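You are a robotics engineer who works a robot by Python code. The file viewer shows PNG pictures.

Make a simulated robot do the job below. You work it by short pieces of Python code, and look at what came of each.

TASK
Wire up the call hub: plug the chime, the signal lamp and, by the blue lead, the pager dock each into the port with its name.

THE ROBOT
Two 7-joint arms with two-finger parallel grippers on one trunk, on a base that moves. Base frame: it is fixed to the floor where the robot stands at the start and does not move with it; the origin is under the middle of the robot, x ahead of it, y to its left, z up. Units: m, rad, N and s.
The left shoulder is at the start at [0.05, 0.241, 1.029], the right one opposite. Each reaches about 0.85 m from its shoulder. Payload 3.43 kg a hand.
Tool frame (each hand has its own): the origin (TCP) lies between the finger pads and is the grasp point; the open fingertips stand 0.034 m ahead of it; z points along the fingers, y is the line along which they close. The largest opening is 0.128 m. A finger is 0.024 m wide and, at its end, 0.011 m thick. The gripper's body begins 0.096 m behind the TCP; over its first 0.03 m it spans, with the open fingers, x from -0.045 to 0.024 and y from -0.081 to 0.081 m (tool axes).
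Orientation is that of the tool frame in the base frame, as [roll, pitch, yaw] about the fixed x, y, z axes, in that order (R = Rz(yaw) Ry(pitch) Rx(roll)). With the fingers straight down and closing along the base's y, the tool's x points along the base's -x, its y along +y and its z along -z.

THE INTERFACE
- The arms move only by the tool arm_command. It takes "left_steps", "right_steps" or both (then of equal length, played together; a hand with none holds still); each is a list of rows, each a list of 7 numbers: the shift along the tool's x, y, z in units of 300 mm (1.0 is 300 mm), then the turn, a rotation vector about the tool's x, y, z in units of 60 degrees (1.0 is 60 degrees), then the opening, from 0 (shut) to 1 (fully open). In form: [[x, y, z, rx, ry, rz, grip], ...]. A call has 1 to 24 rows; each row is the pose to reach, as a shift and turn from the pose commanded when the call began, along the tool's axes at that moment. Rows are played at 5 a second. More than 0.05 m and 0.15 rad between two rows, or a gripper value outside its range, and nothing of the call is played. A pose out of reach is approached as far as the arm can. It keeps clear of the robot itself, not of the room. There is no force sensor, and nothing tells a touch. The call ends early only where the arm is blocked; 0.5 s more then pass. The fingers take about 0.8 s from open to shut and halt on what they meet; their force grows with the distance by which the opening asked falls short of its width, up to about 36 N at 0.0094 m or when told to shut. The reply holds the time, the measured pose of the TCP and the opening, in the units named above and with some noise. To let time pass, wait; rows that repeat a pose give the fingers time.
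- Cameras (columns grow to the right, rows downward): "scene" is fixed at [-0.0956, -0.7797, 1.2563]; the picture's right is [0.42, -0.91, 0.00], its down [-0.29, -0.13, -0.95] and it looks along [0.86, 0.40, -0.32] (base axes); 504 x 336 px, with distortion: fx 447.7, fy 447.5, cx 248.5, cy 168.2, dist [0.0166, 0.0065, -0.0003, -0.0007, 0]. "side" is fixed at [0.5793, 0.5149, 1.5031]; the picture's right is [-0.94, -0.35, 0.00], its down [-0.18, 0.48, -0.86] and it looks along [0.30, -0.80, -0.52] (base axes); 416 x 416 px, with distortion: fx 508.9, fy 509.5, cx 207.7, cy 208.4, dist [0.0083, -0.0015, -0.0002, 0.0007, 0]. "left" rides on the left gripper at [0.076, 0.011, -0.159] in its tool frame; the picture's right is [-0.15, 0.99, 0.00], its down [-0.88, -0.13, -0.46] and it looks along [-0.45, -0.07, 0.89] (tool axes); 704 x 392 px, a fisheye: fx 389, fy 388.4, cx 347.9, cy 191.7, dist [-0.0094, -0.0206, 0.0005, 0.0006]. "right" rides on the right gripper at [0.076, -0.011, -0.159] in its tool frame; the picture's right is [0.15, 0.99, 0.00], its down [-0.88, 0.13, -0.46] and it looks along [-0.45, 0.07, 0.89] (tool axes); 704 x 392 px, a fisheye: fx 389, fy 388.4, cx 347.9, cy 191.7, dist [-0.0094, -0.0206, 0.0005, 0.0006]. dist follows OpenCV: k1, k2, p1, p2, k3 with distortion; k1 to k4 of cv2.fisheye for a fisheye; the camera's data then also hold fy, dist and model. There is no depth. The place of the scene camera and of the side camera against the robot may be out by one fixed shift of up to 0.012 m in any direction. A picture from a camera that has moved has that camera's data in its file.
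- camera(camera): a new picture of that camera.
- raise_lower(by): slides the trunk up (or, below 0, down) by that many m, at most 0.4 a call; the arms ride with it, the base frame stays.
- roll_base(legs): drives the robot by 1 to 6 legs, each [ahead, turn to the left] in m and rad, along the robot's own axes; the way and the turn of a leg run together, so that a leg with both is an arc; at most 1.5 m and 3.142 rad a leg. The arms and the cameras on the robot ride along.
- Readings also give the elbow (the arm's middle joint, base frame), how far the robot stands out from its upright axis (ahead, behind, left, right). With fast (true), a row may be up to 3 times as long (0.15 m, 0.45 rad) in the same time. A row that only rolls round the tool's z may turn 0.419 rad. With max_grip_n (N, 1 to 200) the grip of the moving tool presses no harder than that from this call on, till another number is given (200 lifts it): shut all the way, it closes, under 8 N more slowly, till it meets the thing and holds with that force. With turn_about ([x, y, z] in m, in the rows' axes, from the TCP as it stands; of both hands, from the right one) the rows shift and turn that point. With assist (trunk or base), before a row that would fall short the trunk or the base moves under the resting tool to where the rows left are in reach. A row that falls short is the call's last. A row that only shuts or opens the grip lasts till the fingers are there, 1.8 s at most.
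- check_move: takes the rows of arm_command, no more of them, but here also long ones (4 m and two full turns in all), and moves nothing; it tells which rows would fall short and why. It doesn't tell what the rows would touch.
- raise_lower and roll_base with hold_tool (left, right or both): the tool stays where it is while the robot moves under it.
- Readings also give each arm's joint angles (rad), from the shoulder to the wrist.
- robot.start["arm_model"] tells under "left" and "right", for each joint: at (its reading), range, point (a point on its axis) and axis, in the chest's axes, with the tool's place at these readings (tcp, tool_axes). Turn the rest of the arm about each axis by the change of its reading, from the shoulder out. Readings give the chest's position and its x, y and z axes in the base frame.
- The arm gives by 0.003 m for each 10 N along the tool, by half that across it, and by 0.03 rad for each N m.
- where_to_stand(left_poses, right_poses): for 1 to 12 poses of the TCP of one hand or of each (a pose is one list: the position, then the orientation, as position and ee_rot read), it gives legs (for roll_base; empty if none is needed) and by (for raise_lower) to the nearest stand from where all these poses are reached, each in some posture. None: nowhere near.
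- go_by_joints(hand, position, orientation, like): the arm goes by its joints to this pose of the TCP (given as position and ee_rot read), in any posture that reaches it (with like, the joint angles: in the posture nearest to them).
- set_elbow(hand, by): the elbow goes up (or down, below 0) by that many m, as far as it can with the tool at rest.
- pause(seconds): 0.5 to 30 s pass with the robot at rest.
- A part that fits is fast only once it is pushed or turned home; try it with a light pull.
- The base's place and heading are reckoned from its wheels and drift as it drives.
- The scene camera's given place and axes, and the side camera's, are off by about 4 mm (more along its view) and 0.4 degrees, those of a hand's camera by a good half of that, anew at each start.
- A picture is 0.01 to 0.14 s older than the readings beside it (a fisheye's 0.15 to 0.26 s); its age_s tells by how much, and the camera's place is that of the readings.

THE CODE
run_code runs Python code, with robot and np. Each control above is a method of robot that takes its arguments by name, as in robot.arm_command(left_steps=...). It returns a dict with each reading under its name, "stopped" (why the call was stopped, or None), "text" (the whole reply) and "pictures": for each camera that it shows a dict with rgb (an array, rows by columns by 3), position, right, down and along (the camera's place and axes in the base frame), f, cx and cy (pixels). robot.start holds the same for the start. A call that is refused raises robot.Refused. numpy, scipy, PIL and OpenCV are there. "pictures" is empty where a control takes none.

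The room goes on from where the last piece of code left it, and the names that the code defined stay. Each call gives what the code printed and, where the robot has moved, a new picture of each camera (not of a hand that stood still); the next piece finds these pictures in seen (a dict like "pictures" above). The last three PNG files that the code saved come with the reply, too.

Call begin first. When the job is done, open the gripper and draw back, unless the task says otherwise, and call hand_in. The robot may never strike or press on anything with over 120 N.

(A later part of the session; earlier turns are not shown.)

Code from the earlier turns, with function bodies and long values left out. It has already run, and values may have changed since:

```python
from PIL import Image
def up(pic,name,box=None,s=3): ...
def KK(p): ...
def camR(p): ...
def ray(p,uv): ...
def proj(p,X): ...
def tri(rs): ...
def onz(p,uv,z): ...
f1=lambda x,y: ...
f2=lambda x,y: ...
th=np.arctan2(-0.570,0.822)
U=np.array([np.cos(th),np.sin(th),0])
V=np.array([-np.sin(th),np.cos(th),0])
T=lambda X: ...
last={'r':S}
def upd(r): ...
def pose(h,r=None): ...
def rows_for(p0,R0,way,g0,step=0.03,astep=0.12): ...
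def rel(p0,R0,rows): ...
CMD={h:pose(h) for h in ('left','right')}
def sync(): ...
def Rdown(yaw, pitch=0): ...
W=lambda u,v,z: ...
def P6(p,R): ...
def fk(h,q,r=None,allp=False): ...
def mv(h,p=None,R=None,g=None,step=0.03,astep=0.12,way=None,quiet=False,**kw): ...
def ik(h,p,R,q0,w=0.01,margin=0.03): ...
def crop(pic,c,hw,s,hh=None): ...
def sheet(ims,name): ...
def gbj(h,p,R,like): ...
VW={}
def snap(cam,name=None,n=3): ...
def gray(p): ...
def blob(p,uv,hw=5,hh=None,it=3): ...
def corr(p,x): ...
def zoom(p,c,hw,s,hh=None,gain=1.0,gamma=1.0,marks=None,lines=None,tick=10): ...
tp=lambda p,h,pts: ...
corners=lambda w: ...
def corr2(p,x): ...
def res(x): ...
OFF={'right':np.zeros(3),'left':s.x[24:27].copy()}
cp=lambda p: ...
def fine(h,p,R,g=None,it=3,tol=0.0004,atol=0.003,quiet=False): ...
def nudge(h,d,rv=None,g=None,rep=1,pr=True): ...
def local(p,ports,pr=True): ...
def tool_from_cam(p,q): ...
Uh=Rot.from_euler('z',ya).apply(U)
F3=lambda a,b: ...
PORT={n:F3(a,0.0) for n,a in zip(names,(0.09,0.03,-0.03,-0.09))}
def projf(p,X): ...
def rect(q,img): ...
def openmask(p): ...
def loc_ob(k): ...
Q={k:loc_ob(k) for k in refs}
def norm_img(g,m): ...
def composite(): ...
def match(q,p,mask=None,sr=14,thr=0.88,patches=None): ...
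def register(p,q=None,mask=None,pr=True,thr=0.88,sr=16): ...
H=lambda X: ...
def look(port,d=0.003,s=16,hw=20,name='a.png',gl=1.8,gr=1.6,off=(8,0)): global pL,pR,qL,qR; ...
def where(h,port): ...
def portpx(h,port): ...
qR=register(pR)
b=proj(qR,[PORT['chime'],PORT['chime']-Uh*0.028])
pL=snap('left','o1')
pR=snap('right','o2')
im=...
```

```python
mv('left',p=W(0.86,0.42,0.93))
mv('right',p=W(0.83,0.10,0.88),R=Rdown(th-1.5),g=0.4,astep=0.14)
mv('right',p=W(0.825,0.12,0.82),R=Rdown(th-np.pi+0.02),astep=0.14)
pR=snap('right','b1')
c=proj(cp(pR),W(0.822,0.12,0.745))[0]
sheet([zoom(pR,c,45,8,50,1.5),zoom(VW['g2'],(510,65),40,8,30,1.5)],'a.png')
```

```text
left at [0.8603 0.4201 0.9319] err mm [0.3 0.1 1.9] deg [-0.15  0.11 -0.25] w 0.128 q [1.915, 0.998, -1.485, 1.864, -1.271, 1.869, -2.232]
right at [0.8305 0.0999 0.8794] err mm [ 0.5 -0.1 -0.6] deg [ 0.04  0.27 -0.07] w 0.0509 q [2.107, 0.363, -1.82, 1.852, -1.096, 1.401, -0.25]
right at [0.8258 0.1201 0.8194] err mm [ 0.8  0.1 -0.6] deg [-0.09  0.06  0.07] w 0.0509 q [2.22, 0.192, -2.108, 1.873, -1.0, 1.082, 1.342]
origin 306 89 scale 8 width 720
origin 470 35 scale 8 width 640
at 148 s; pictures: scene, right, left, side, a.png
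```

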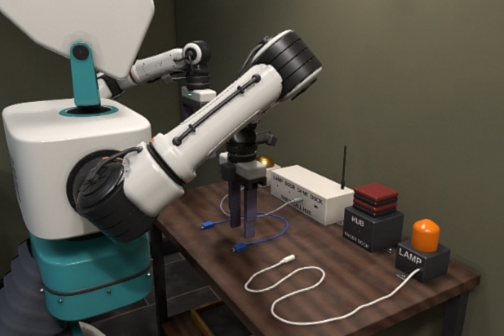

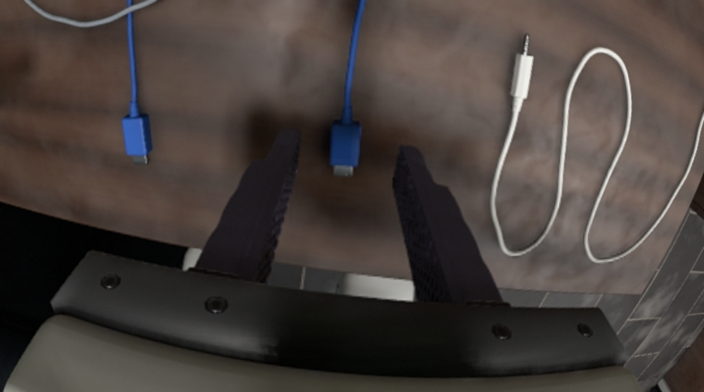

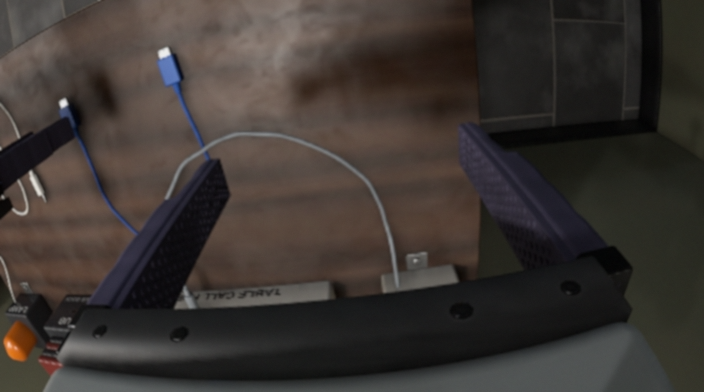

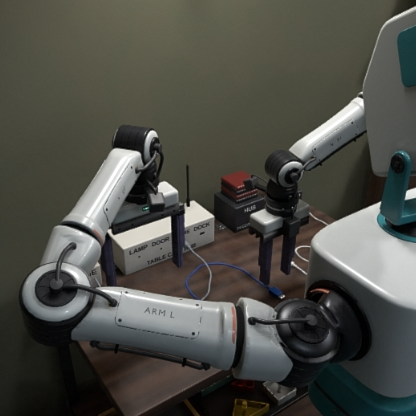

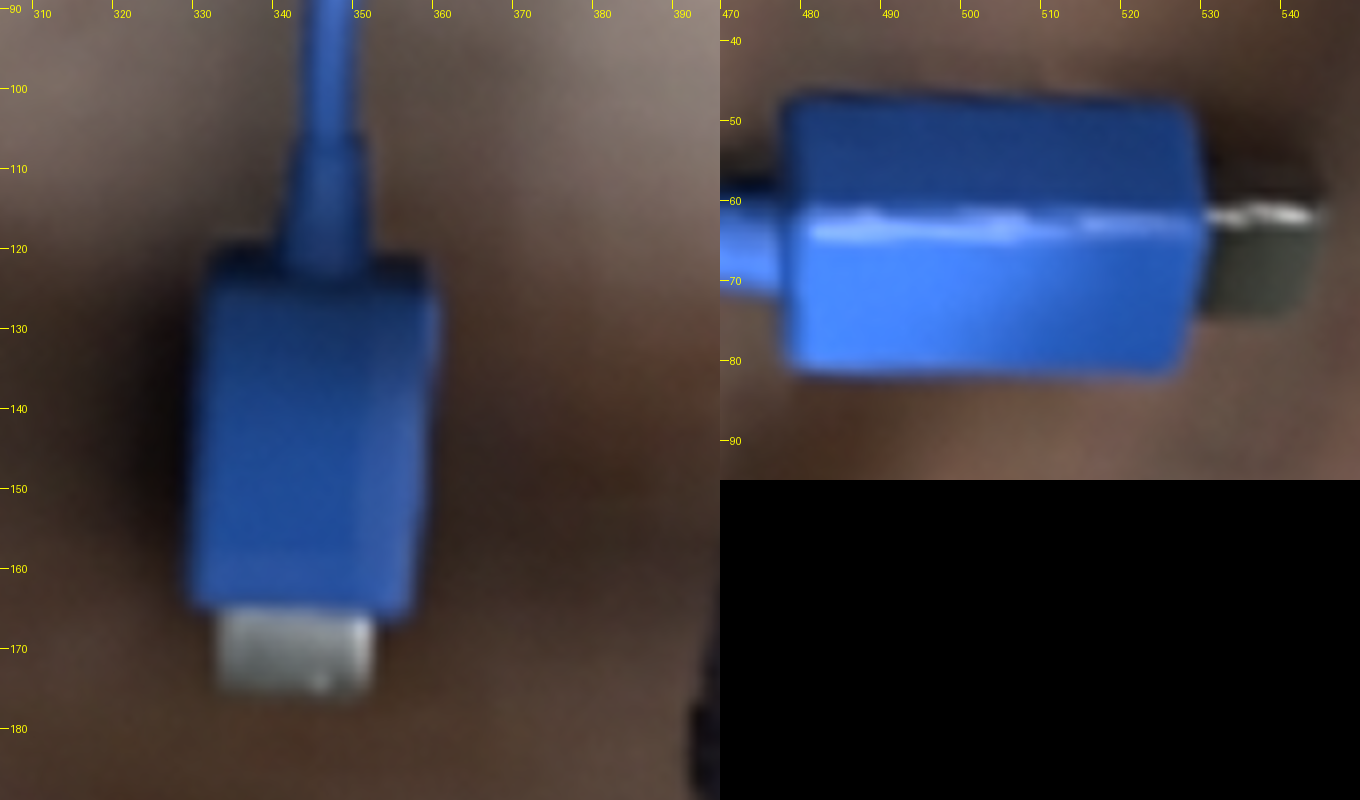

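```python
def plug_from(p,rear,front,z=0.7495):
    q=cp(p);r=np.array([onz(q,u,z) for u in rear]);f=np.array([onz(q,u,z) for u in front])
    d=f.mean(0)-r.mean(0);L=np.linalg.norm(d);yaw=np.arctan2(d[1],d[0])
    print('rear',T(r.mean(0)),'front',T(f.mean(0)),'len',L,'wid',np.linalg.norm(r[0]-r[-1]),np.linalg.norm(f[0]-f[-1]),'yaw rel',np.degrees((yaw-th+np.pi)%(2*np.pi)-np.pi))
    return f.mean(0)-OFF[p['cam']],d/L,yaw
f,d,yaw=plug_from(pR,[(331.8,124),(360.8,126)],[(329.5,165),(357,167)])
plug_from(pR,[(333,165),(352.8,166.3)],[(333,175.5),(352,176.5)],0.747)
g=f-d*0.016
mv('right',p=[g[0],g[1],0.795],R=Rdown(yaw),g=0.3,step=0.012)
mv('right',p=[g[0],g[1],0.779],step=0.008)
pR=snap('right');zoom(pR,(350,160),60,7,50,1.8).save('a.png')
```

```text
rear [0.8323 0.1244 0.7495] front [0.805  0.1217 0.7495] len 0.027420720151921044 wid 0.017695332393853725 0.017531610584110135 yaw rel -174.33882794957137
rear [0.8041 0.1218 0.747 ] front [0.7968 0.1209 0.747 ] len 0.007358380614129347 wid 0.01274724256376664 0.012375120654066454 yaw rel -172.54173467374147
right at [0.8219 0.1248 0.7959] err mm [1.  1.5 0.9] deg [-0.05  0.17  0.03] w 0.038 q [2.176, 0.168, -2.128, 1.887, -1.054, 1.037, 1.307]
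right at [0.82   0.1224 0.7809] err mm [-0.9 -0.9  1.9] deg [-0.05  0.17  0.03] w 0.038 q [2.162, 0.148, -2.162, 1.895, -1.073, 0.991, 1.319]
origin 290 110 scale 7 width 840
at 151 s; pictures: scene, right, side, a.png
```

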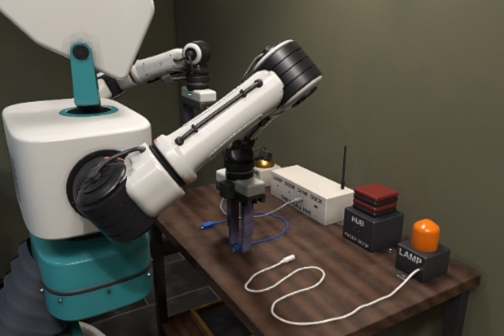

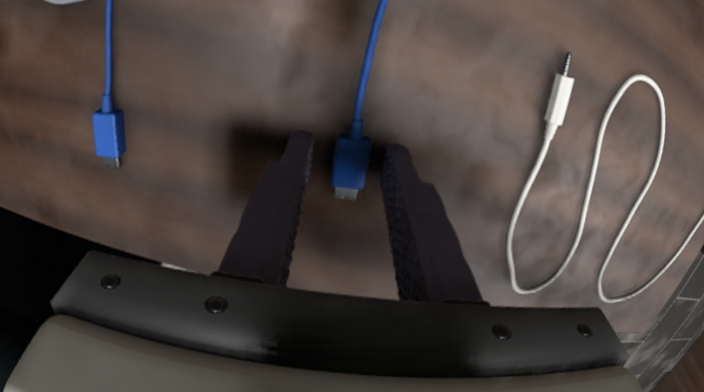

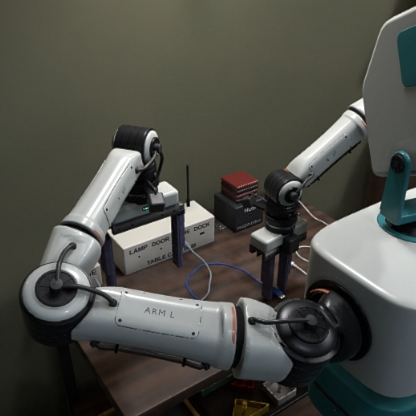

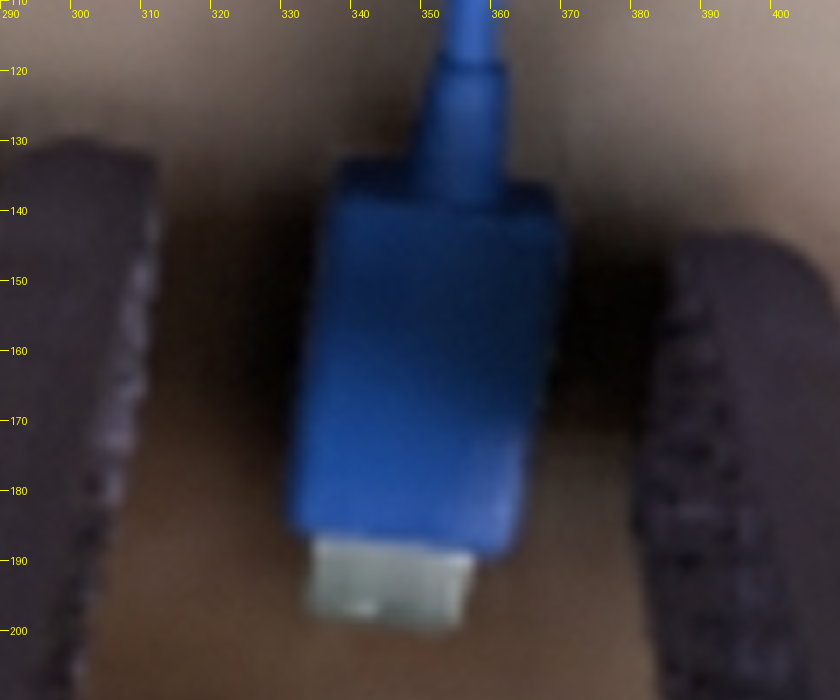

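```python
f,d,yaw=plug_from(pR,[(337,138),(370.5,142.5)],[(331,185.5),(363,189.7)])
pm,Rm=pose('right');print('front in tool',Rm.T@(f-pm))
e=Rm.T@(f-pm);corrv=Rm@np.array([e[0]+0.016,e[1],0])
nudge('right',(corrv@U,corrv@V,-0.003))
nudge('right',(0,0,0),g=0.17,rep=3);nudge('right',(0,0,0),g=0,rep=5)
mv('right',p=CMD['right'][0]+W(0,0,0.04),step=0.01)
way=[(W(0.83,0.09,0.82),Rdown(th-np.pi+0.8),0),(W(0.87,0.07,0.82),Rdown(th-1.57),0),(W(0.91,0.09,0.82),Rdown(th-0.7),0),(W(0.93,0.12,0.82),Rdown(th),0)]
mv('right',way=way,step=0.015,astep=0.1)
```

```text
rear [0.8331 0.126  0.7495] front [0.8061 0.1228 0.7495] len 0.027163420015446922 wid 0.01719304495423079 0.017342604102526724 yaw rel -173.1789970663147
front in tool [-0.0135 -0.0016  0.0315]
right meas [822.2 124.8 776.1] cmd-meas [ 0.9  0.3 -0.1] rot [  -0.26   -0.06 -174.31] w 0.038 chest 1.0101
right meas [822.3 124.8 776. ] cmd-meas [0.9 0.3 0. ] rot [  -0.26   -0.06 -174.31] w 0.0221 chest 1.0101
right meas [822.3 124.8 776. ] cmd-meas [0.9 0.3 0. ] rot [  -0.26   -0.06 -174.31] w 0.0165 chest 1.0101
right at [0.8217 0.126  0.8163] err mm [-1.5  0.8  0.3] deg [-0.05  0.17  0.03] w 0.0165 q [2.211, 0.176, -2.101, 1.873, -1.009, 1.077, 1.283]
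right at [0.9288 0.1203 0.8213] err mm [-1.2  0.3  1.3] deg [-0.09  0.11  0.16] w 0.0166 q [1.833, 0.225, -1.787, 1.449, -1.297, 1.454, -1.962]
at 162 s; pictures: scene, right, side
```

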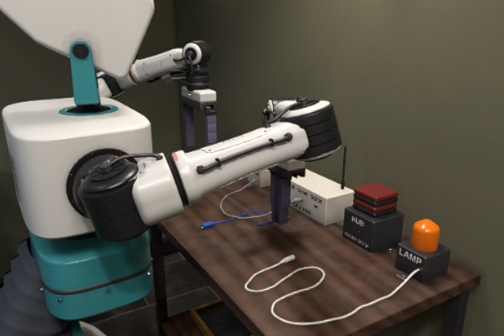

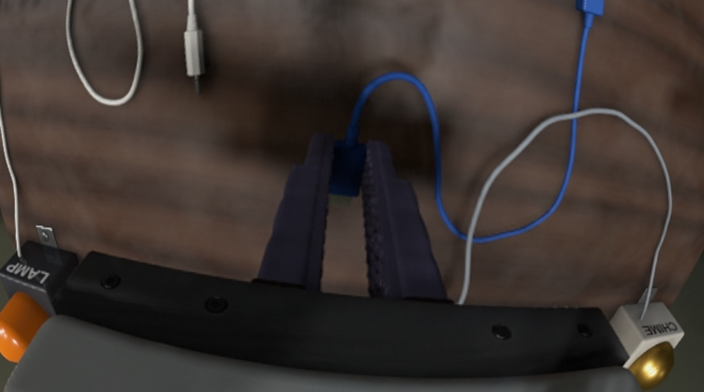

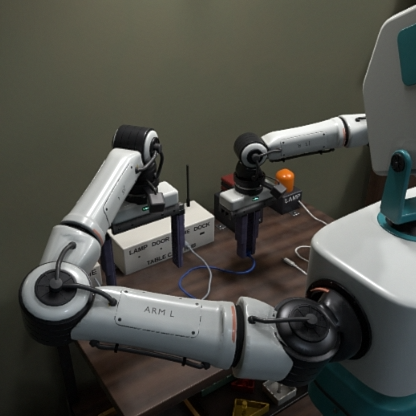

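```python
mv('right',p=W(1.0,0.135,0.80),step=0.015)
mv('right',p=W(1.0,0.135,0.7762),step=0.008)
nudge('right',(0,0,0),g=0.27,rep=4)
mv('right',p=W(1.0,0.135,0.85),step=0.015)
pR=snap('right');up(pR,'a.png',None,2)
mv('left',p=W(0.84,0.50,0.93))
mv('right',p=W(0.87,0.16,0.87),R=Rdown(th-1.5),g=0.4,astep=0.14)
mv('right',p=W(0.812,0.262,0.82),R=Rdown(th-np.pi+0.1),astep=0.14)
pR=snap('right','b2')
c=proj(cp(pR),W(0.81,0.265,0.745))[0]
zoom(pR,c,45,8,50,1.5).save('b.png')
```

```text
right at [0.9992 0.137  0.7998] err mm [-0.8  2.  -0.2] deg [-0.21  0.17  0.04] w 0.0165 q [1.738, 0.052, -1.794, 1.026, -1.318, 1.48, -2.194]
right at [1.0008 0.1358 0.7765] err mm [0.8 0.8 0.3] deg [-0.09  0.06  0.04] w 0.0165 q [1.698, 0.056, -1.812, 1.028, -1.34, 1.442, -2.196]
right meas [1000.7  135.7  776.4] cmd-meas [-0.7 -0.7 -0.2] rot [-0.09  0.06  0.04] w 0.0348 chest 1.0113
right at [1.0019 0.1346 0.8518] err mm [ 1.9 -0.4  1.8] deg [-0.09  0.06  0.04] w 0.0348 q [1.824, 0.042, -1.773, 0.984, -1.257, 1.557, -2.222]
left at [0.8403 0.5009 0.9312] err mm [0.3 0.9 1.2] deg [-0.03  0.23 -0.19] w 0.128 q [1.902, 1.215, -1.454, 1.873, -1.318, 1.939, -2.438]
right at [0.8696 0.1567 0.8705] err mm [-0.4 -3.3  0.5] deg [ 0.   -0.03 -0.02] w 0.0508 q [2.077, 0.147, -1.869, 1.578, -1.061, 1.377, -0.332]
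right at [0.8125 0.2616 0.8212] err mm [ 0.5 -0.4  1.2] deg [-0.15 -0.01 -0.1 ] w 0.0508 q [2.199, -0.246, -2.051, 1.477, -0.817, 1.114, 1.286]
origin 300 84 scale 8 width 720
at 176 s; pictures: scene, right, left, side, a.png, b.png
```

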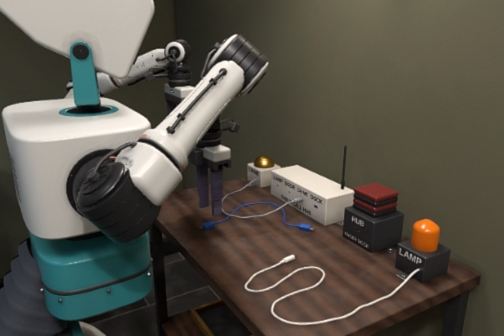

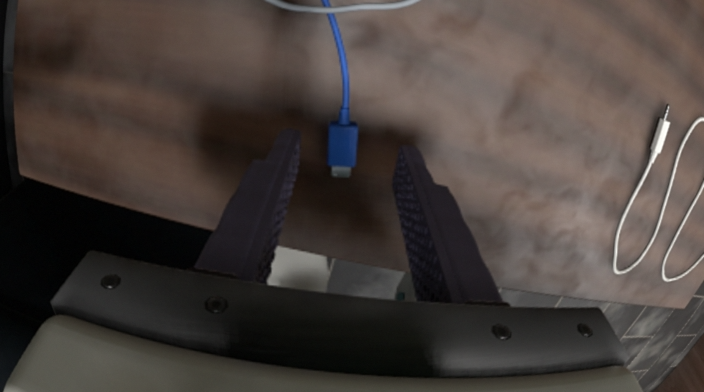

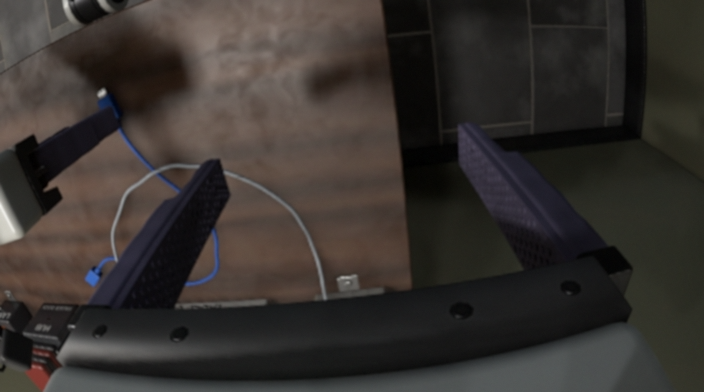

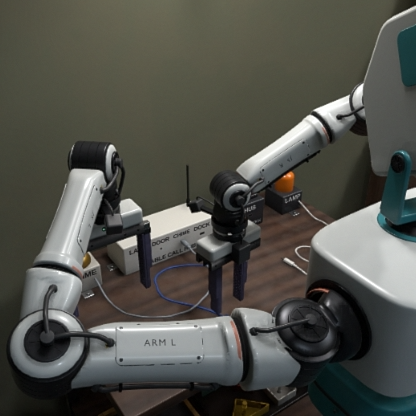

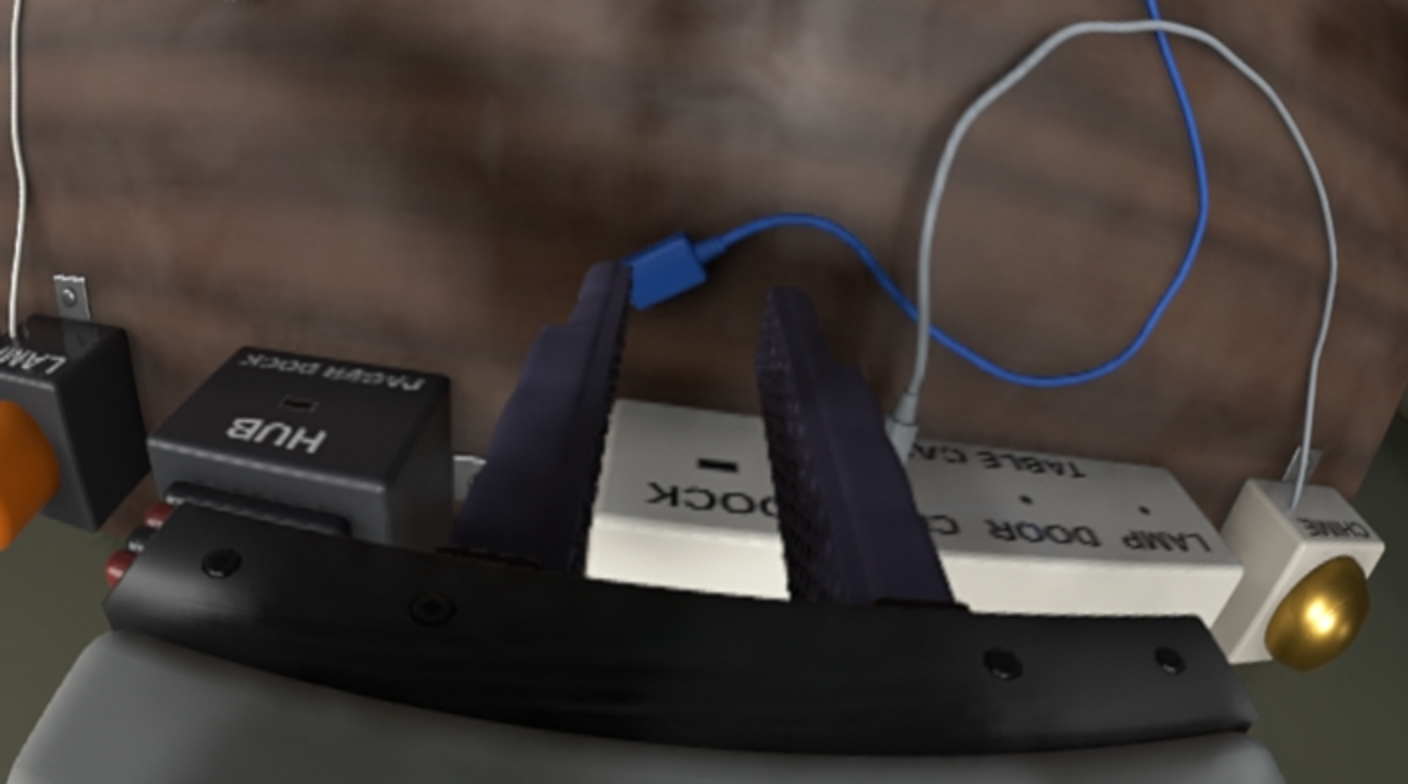

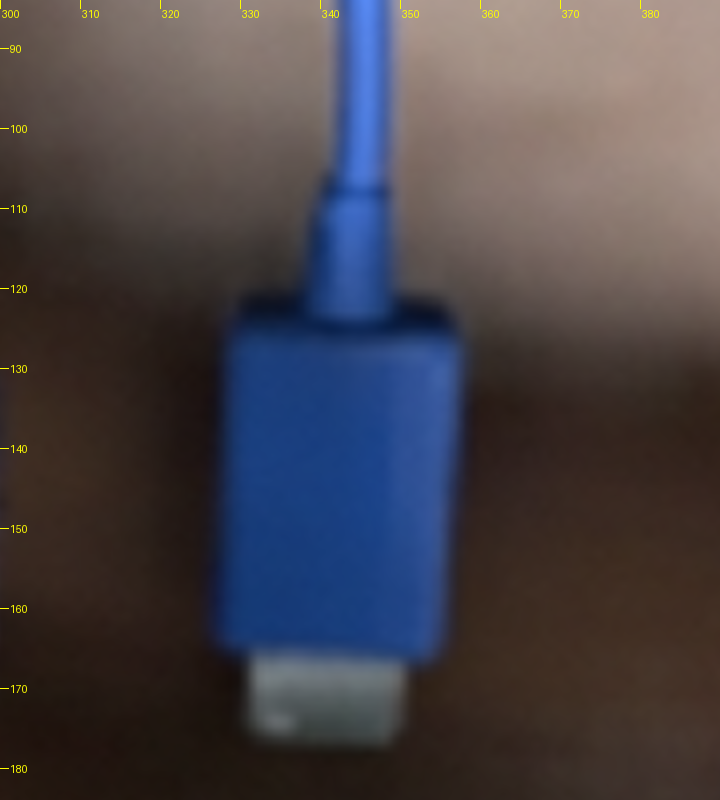

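```python
f,d,yaw=plug_from(pR,[(328.5,125),(357.8,126.3)],[(327,165.5),(355,167)])
g=f-d*0.016
yaw=th-np.pi+((yaw-th+np.pi+np.pi)%(2*np.pi)-np.pi)
mv('right',p=[g[0],g[1],0.795],R=Rdown(yaw),g=0.3,step=0.012)
mv('right',p=[g[0],g[1],0.776],step=0.008)
nudge('right',(0,0,0),g=0.17,rep=3);nudge('right',(0,0,0),g=0,rep=5)
mv('right',p=CMD['right'][0]+W(0,0,0.03),step=0.01)
mv('right',p=W(0.85,0.20,0.83),R=Rdown(th-np.pi-1.1),step=0.015)
q,e,ea=ik('left',W(0.83,0.30,0.82),Rdown(th-1.25,0.95),np.array(last['r']['left_joint angles']));print(q,e,ea)
```

```text
rear [0.8166 0.2679 0.7495] front [0.7898 0.2626 0.7495] len 0.027383634800226847 wid 0.018020837051866235 0.01798974394616876 yaw rel -168.7337630627582
right at [0.8049 0.2638 0.7954] err mm [-0.6 -1.9  0.4] deg [-0.11  0.09 -0.08] w 0.0386 q [2.14, -0.255, -2.046, 1.499, -0.89, 1.087, 1.25]
right at [0.8063 0.2639 0.7755] err mm [ 0.9 -1.8 -0.5] deg [-0.11  0.09 -0.19] w 0.0386 q [2.105, -0.274, -2.077, 1.494, -0.913, 1.051, 1.258]
right meas [806.3 264.  775.5] cmd-meas [-0.8  1.7  0.5] rot [  -0.16   -0.15 -168.92] w 0.0217 chest 1.0099
right meas [806.3 264.  775.4] cmd-meas [-0.8  1.7  0.6] rot [  -0.16   -0.15 -168.92] w 0.0164 chest 1.0099
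right at [0.8066 0.2652 0.8061] err mm [ 1.1 -0.5  0.1] deg [-0.11  0.09 -0.19] w 0.0164 q [2.15, -0.248, -2.03, 1.489, -0.881, 1.112, 1.243]
right at [0.8499 0.2002 0.8297] err mm [-0.1  0.2 -0.3] deg [ 0.14 -0.16 -0.15] w 0.0164 q [2.309, -0.134, -2.222, 1.564, -0.672, 1.028, 2.279]
[ 2.225   1.2875 -2.5356  2.4568 -1.951   0.3095 -2.972 ] 0.02635944467952751 0.19222875982022716
at 184 s; pictures: scene, right, side
```

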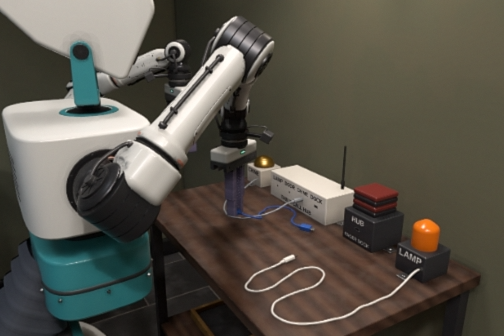

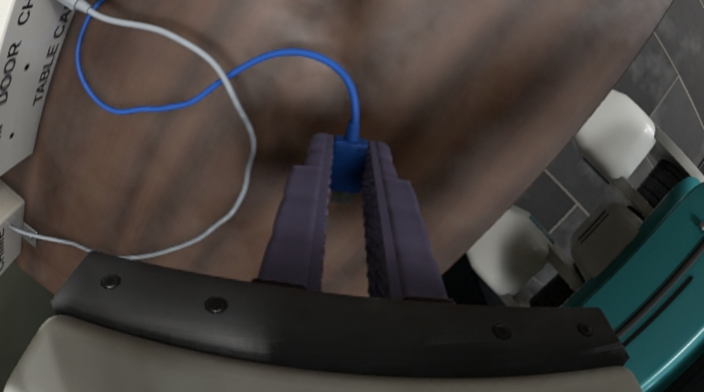

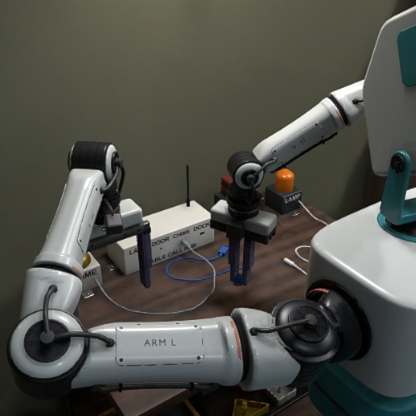

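```python
for (u,v,z,y,pt_) in ((0.84,0.33,0.83,-1.0,0.6),(0.85,0.33,0.83,-1.1,0.7),(0.86,0.33,0.82,-1.1,0.8),(0.85,0.33,0.83,-1.2,0.6)):
    q,e,ea=ik('left',W(u,v,z),Rdown(th+y,pt_),np.array(last['r']['left_joint angles']));print(q,e,ea,T(fk('left',q,allp=True)[2][3]))
```

```text
[ 2.3396  1.2269 -2.3533  2.3974 -1.573   0.788  -2.972 ] 0.007384208523867351 0.07177611391994489 [0.5918 0.6712 1.082 ]
[ 2.4369  1.1983 -2.5356  2.4097 -1.6689  0.6041 -2.972 ] 0.01646939986104574 0.15215099764104226 [0.5898 0.6687 1.0935]
[ 2.3419  1.2538 -2.5356  2.39   -1.7823  0.4911 -2.972 ] 0.01816017648319592 0.15947988258886212 [0.5858 0.675  1.0732]
[ 2.4603  1.0724 -2.5356  2.399  -1.6308  0.6341 -2.972 ] 0.02173587697549883 0.2075407435046655 [0.6098 0.651  1.1227]
at 184 s; pictures: none, as the robot has not moved
```

```python
mv('left',p=W(0.90,0.40,0.86),R=Rdown(th-0.55,0.7),g=0.3)
mv('left',p=W(0.90,0.34,0.81),R=Rdown(th-0.55,0.8),g=0.3)
pL=snap('left',n=6);pm,Rm=pose('right');c=proj(cp(pL),pm+Rm@np.array([-0.023,0,0.031]))[0];print(c)
zoom(pL,c,35,14,28,1.8).rotate(180).save('a.png')
```

```text
left at [0.9001 0.401  0.8618] err mm [0.1 1.  1.8] deg [-0.13  0.01 -0.06] w 0.0381 q [1.6, 1.449, -1.482, 2.286, -1.707, 0.986, -2.8]
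left at [0.8994 0.3385 0.8131] err mm [-0.6 -1.5  3.1] deg [ 0.05 -0.03  0.16] w 0.0381 q [1.436, 1.319, -1.58, 2.386, -2.192, 0.836, -2.416]
[112.6103 203.0035]
origin 78 175 scale 14 width 980
at 188 s; pictures: scene, left, side, a.png
```

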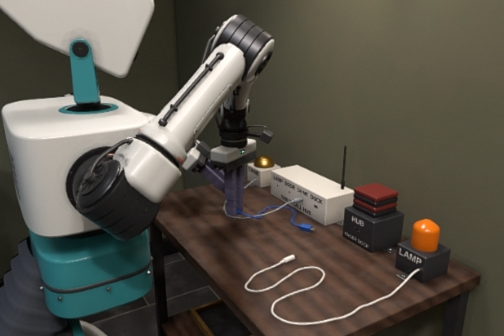

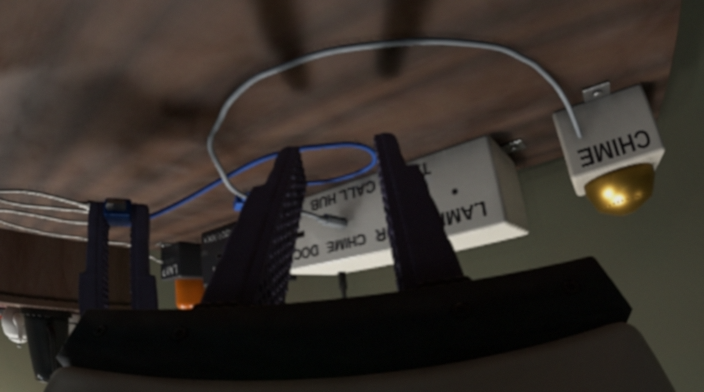

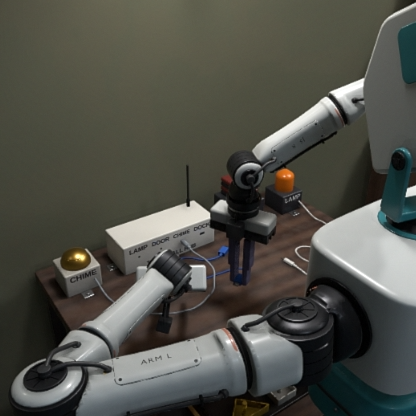

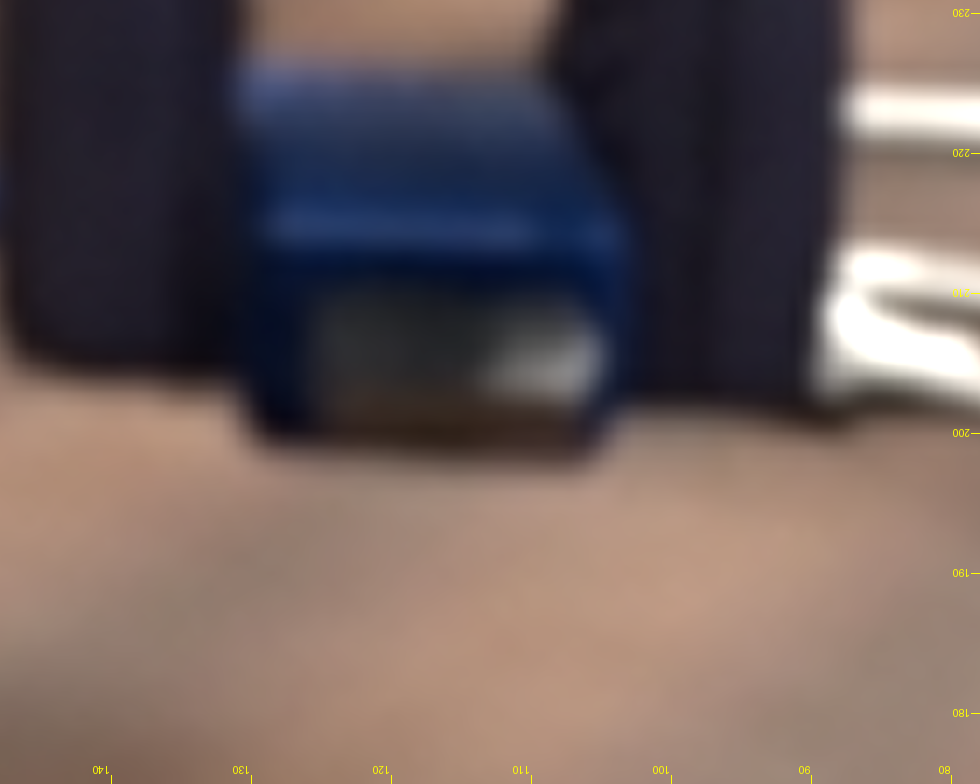

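```python
mv('left',p=W(0.90,0.42,0.88),R=Rdown(th-0.4,0.5))
mv('left',p=W(0.88,0.42,0.93),R=Rdown(th),g=1.0)
way=[(W(0.81,0.19,0.82),Rdown(th-np.pi),0),(W(0.79,0.12,0.81),Rdown(th-2.3),0),(W(0.82,0.06,0.81),Rdown(th-1.4),0),(W(0.90,0.045,0.81),Rdown(th-0.5),0),(W(1.0,0.05,0.80),Rdown(th),0)]
mv('right',way=way,step=0.015,astep=0.1)
pL=snap('left');up(pL,'a.png',None,2)
```

```text
left at [0.8994 0.4182 0.8817] err mm [-0.6 -1.8  1.7] deg [-0.14 -0.13  0.05] w 0.0381 q [1.677, 1.316, -1.419, 2.194, -1.635, 1.316, -2.642]
left at [0.8812 0.419  0.9314] err mm [ 1.2 -1.   1.4] deg [0.02 0.11 0.16] w 0.1279 q [1.873, 0.955, -1.463, 1.785, -1.314, 1.874, -2.264]
right at [0.9996 0.0506 0.7985] err mm [-0.4  0.6 -1.5] deg [ 0.03  0.17 -0.25] w 0.0164 q [1.775, 0.298, -1.85, 1.237, -1.312, 1.433, -2.238]
at 202 s; pictures: scene, right, left, side, a.png
```

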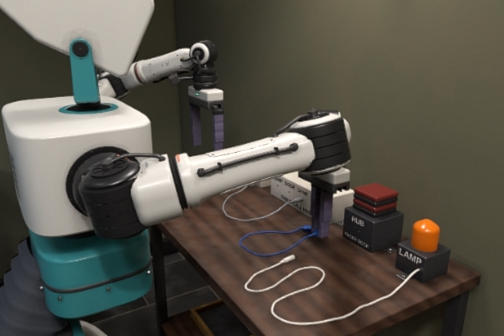

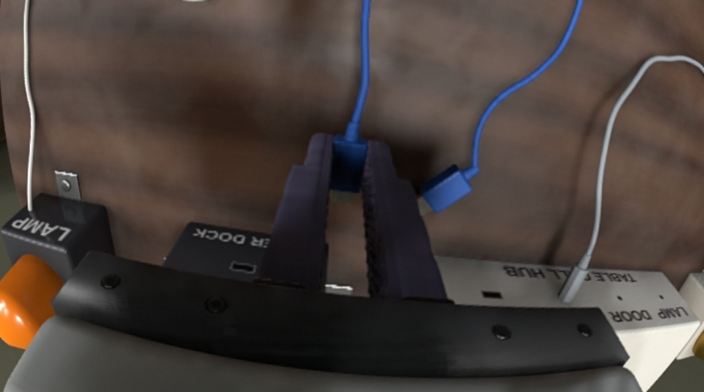

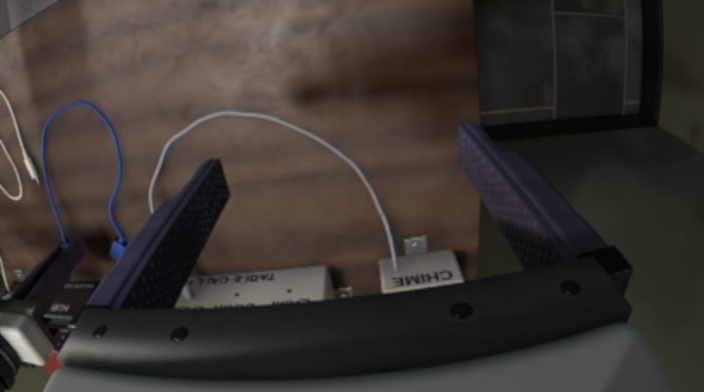

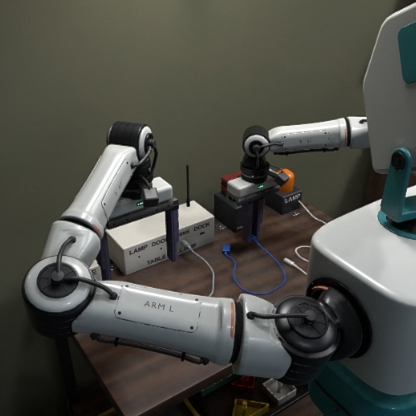

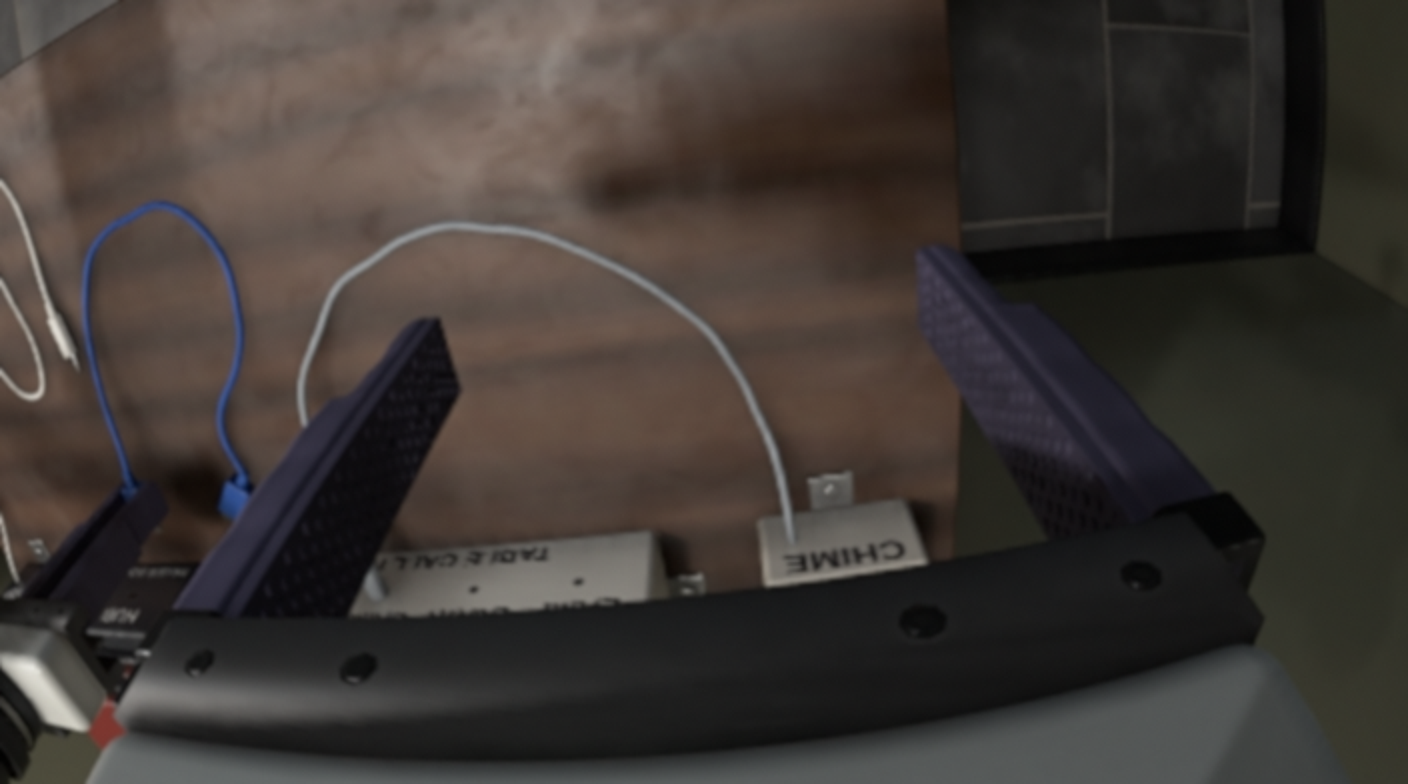

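```python
mv('right',p=W(1.0,0.05,0.7762),step=0.008)
nudge('right',(0,0,0),g=0.25,rep=4)
mv('right',p=W(0.99,0.05,0.86),step=0.015)
mv('right',p=W(0.90,-0.22,0.93),g=0.7)
mv('left',p=W(0.89,0.10,0.90),g=0.22)
mv('left',p=W(0.882,0.02,0.81),step=0.02)
pL=snap('left','w1');zoom(pL,(340,150),60,7,60,1.3).save('a.png')
```

```text
right at [1.0002 0.0523 0.777 ] err mm [0.2 2.3 0.8] deg [0.03 0.   0.27] w 0.0164 q [1.747, 0.295, -1.883, 1.243, -1.325, 1.382, -2.241]
right meas [1000.1   52.2  777. ] cmd-meas [-0.1 -2.2 -0.8] rot [0.03 0.   0.27] w 0.0315 chest 1.0163
right at [0.9911 0.0482 0.8625] err mm [ 1.1 -1.8  2.5] deg [ 0.03 -0.11  0.27] w 0.0315 q [1.876, 0.318, -1.806, 1.257, -1.255, 1.534, -2.241]
right at [ 0.9016 -0.2176  0.9306] err mm [1.6 2.4 0.6] deg [0.09 0.   0.04] w 0.0898 q [2.135, 1.075, -1.843, 1.655, -1.286, 1.775, -2.564]
left at [0.8882 0.1008 0.902 ] err mm [-1.8  0.8  2. ] deg [ 0.15  0.17 -0.13] w 0.0286 q [1.827, 0.056, -1.499, 1.368, -1.333, 1.707, -1.812]
left at [0.8824 0.0211 0.8114] err mm [0.4 1.1 1.4] deg [ 0.03  0.17 -0.13] w 0.0286 q [1.684, -0.183, -1.604, 1.182, -1.445, 1.564, -1.787]
origin 280 90 scale 7 width 840
at 213 s; pictures: scene, right, left, side, a.png
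```

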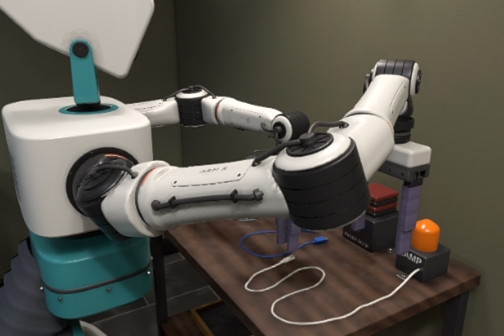

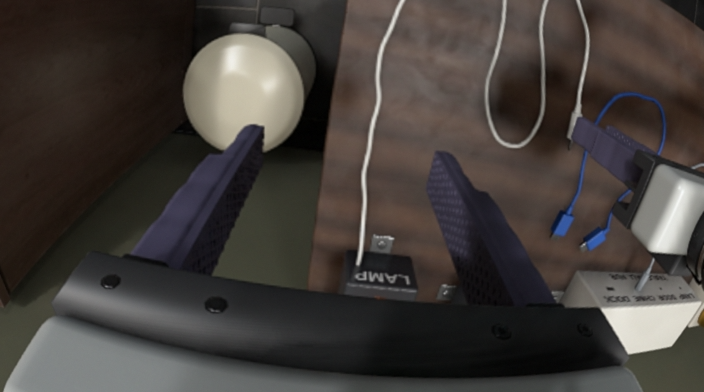

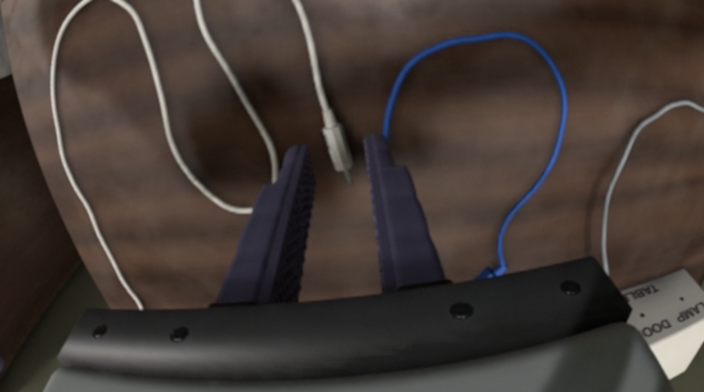

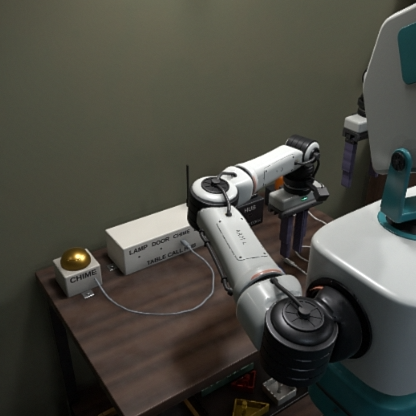

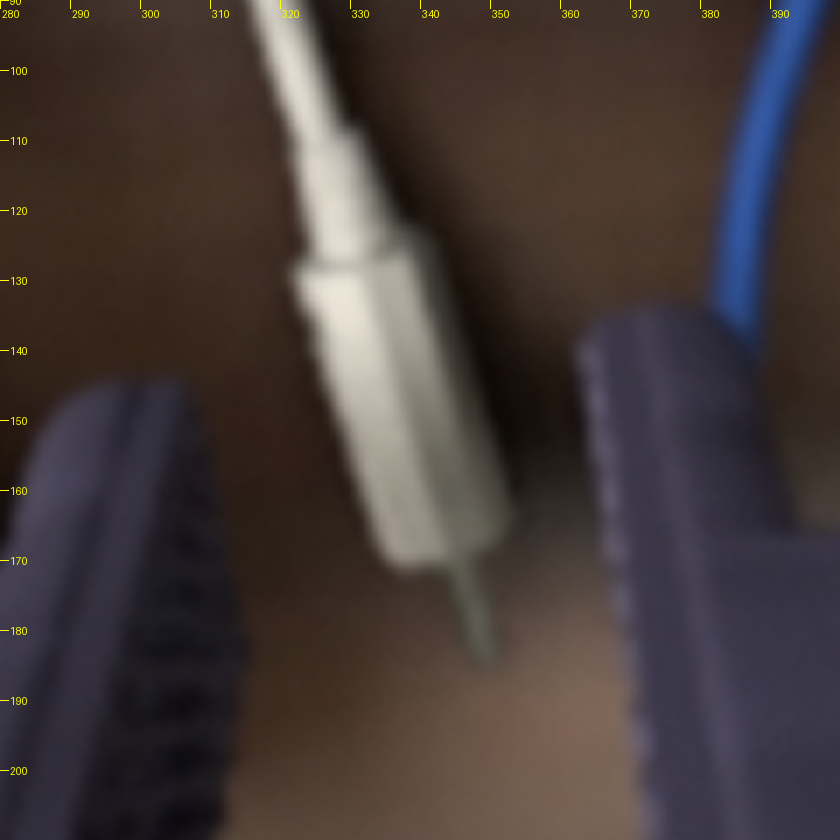

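```python
f,d,yaw=plug_from(pL,[(330.3,124.5)],[(343.8,167)],0.7455)
print(T(onz(cp(pL),(349.5,185),0.7455)),'blue',T(onz(cp(pL),(385,130),0.742)))
g=f-d*0.018
mv('left',p=[g[0],g[1],0.795],R=Rdown(yaw),g=0.19,step=0.012)
mv('left',p=[g[0],g[1],0.780],step=0.008)
pL=snap('left','w2');zoom(pL,(340,165),60,7,60,1.3).save('a.png')
```

```text
rear [0.8738 0.015  0.7455] front [0.9023 0.0186 0.7455] len 0.028773561882711757 wid 0.0 0.0 yaw rel 7.236588345201047
[0.9152 0.0203 0.7455] blue [0.8832 0.0469 0.742 ]
left at [0.8829 0.0191 0.7963] err mm [-0.3  0.2  1.3] deg [ 0.02  0.12 -0.09] w 0.0244 q [1.663, -0.187, -1.627, 1.175, -1.457, 1.539, -1.663]
left at [0.884  0.0195 0.7816] err mm [0.9 0.6 1.6] deg [ 0.03  0.06 -0.09] w 0.0244 q [1.639, -0.188, -1.646, 1.176, -1.475, 1.515, -1.663]
origin 280 105 scale 7 width 840
at 215 s; pictures: scene, left, side, a.png
```

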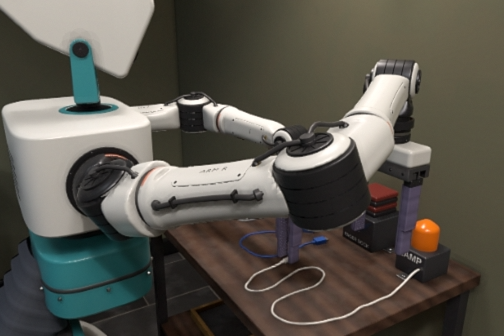

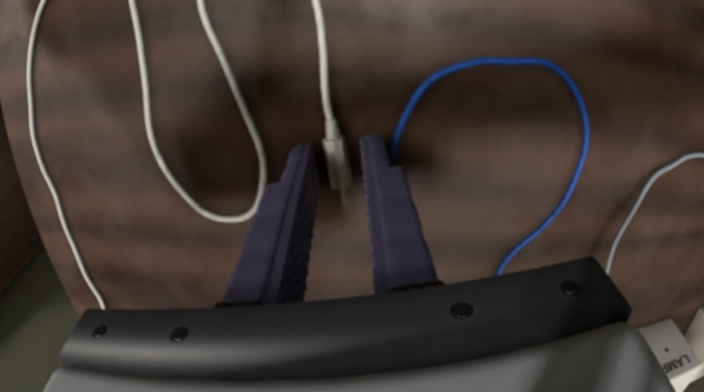

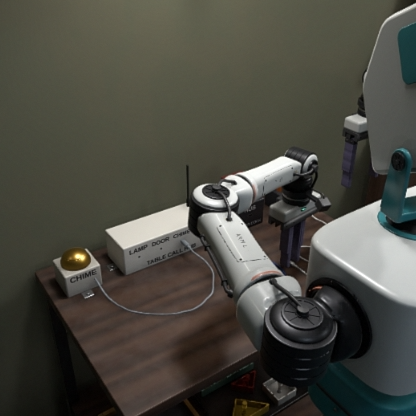

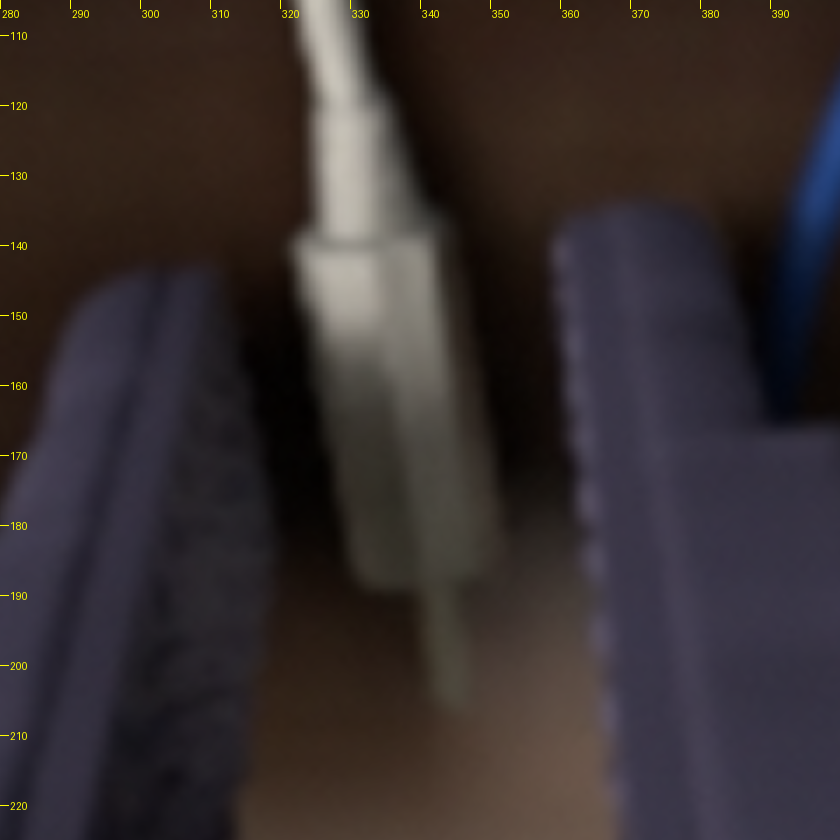

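```python
nudge('left',(-0.0025,-0.0007,-0.0052))
nudge('left',(0,0,0),g=0.11,rep=3);nudge('left',(0,0,0),g=0.0,rep=5)
mv('left',p=CMD['left'][0]+W(0,0,0.04),step=0.01)
pL=snap('left','w3');zoom(pL,(340,175),25,14,45,2.0).save('a.png')
way=[(W(0.87,0.04,0.90),Rdown(th+0.1),0),(W(0.86,0.16,0.92),Rdown(th+0.2),0),(W(0.86,0.28,0.90),Rdown(th+0.3),0)]
mv('left',way=way,step=0.018)
```

```text
left meas [881.3  18.5 776.6] cmd-meas [-0.6 -0.2 -1.8] rot [0.02 0.17 7.15] w 0.0244 chest 1.0136
left meas [881.1  18.5 776.5] cmd-meas [-0.5 -0.2 -1.7] rot [0.02 0.17 7.15] w 0.0145 chest 1.0136
left meas [881.1  18.5 776.5] cmd-meas [-0.5 -0.2 -1.7] rot [0.02 0.17 7.15] w 0.0104 chest 1.0136
left at [0.8811 0.0186 0.8163] err mm [0.4 0.3 1.5] deg [ 0.01  0.17 -0.09] w 0.0104 q [1.695, -0.187, -1.6, 1.182, -1.436, 1.569, -1.656]
origin 315 130 scale 14 width 700
left at [0.8585 0.2812 0.9017] err mm [-1.5  1.2  1.7] deg [-0.23  0.05 -0.07] w 0.0104 q [1.829, 0.648, -1.48, 1.876, -1.299, 1.737, -1.587]
at 224 s; pictures: scene, left, side, a.png
```

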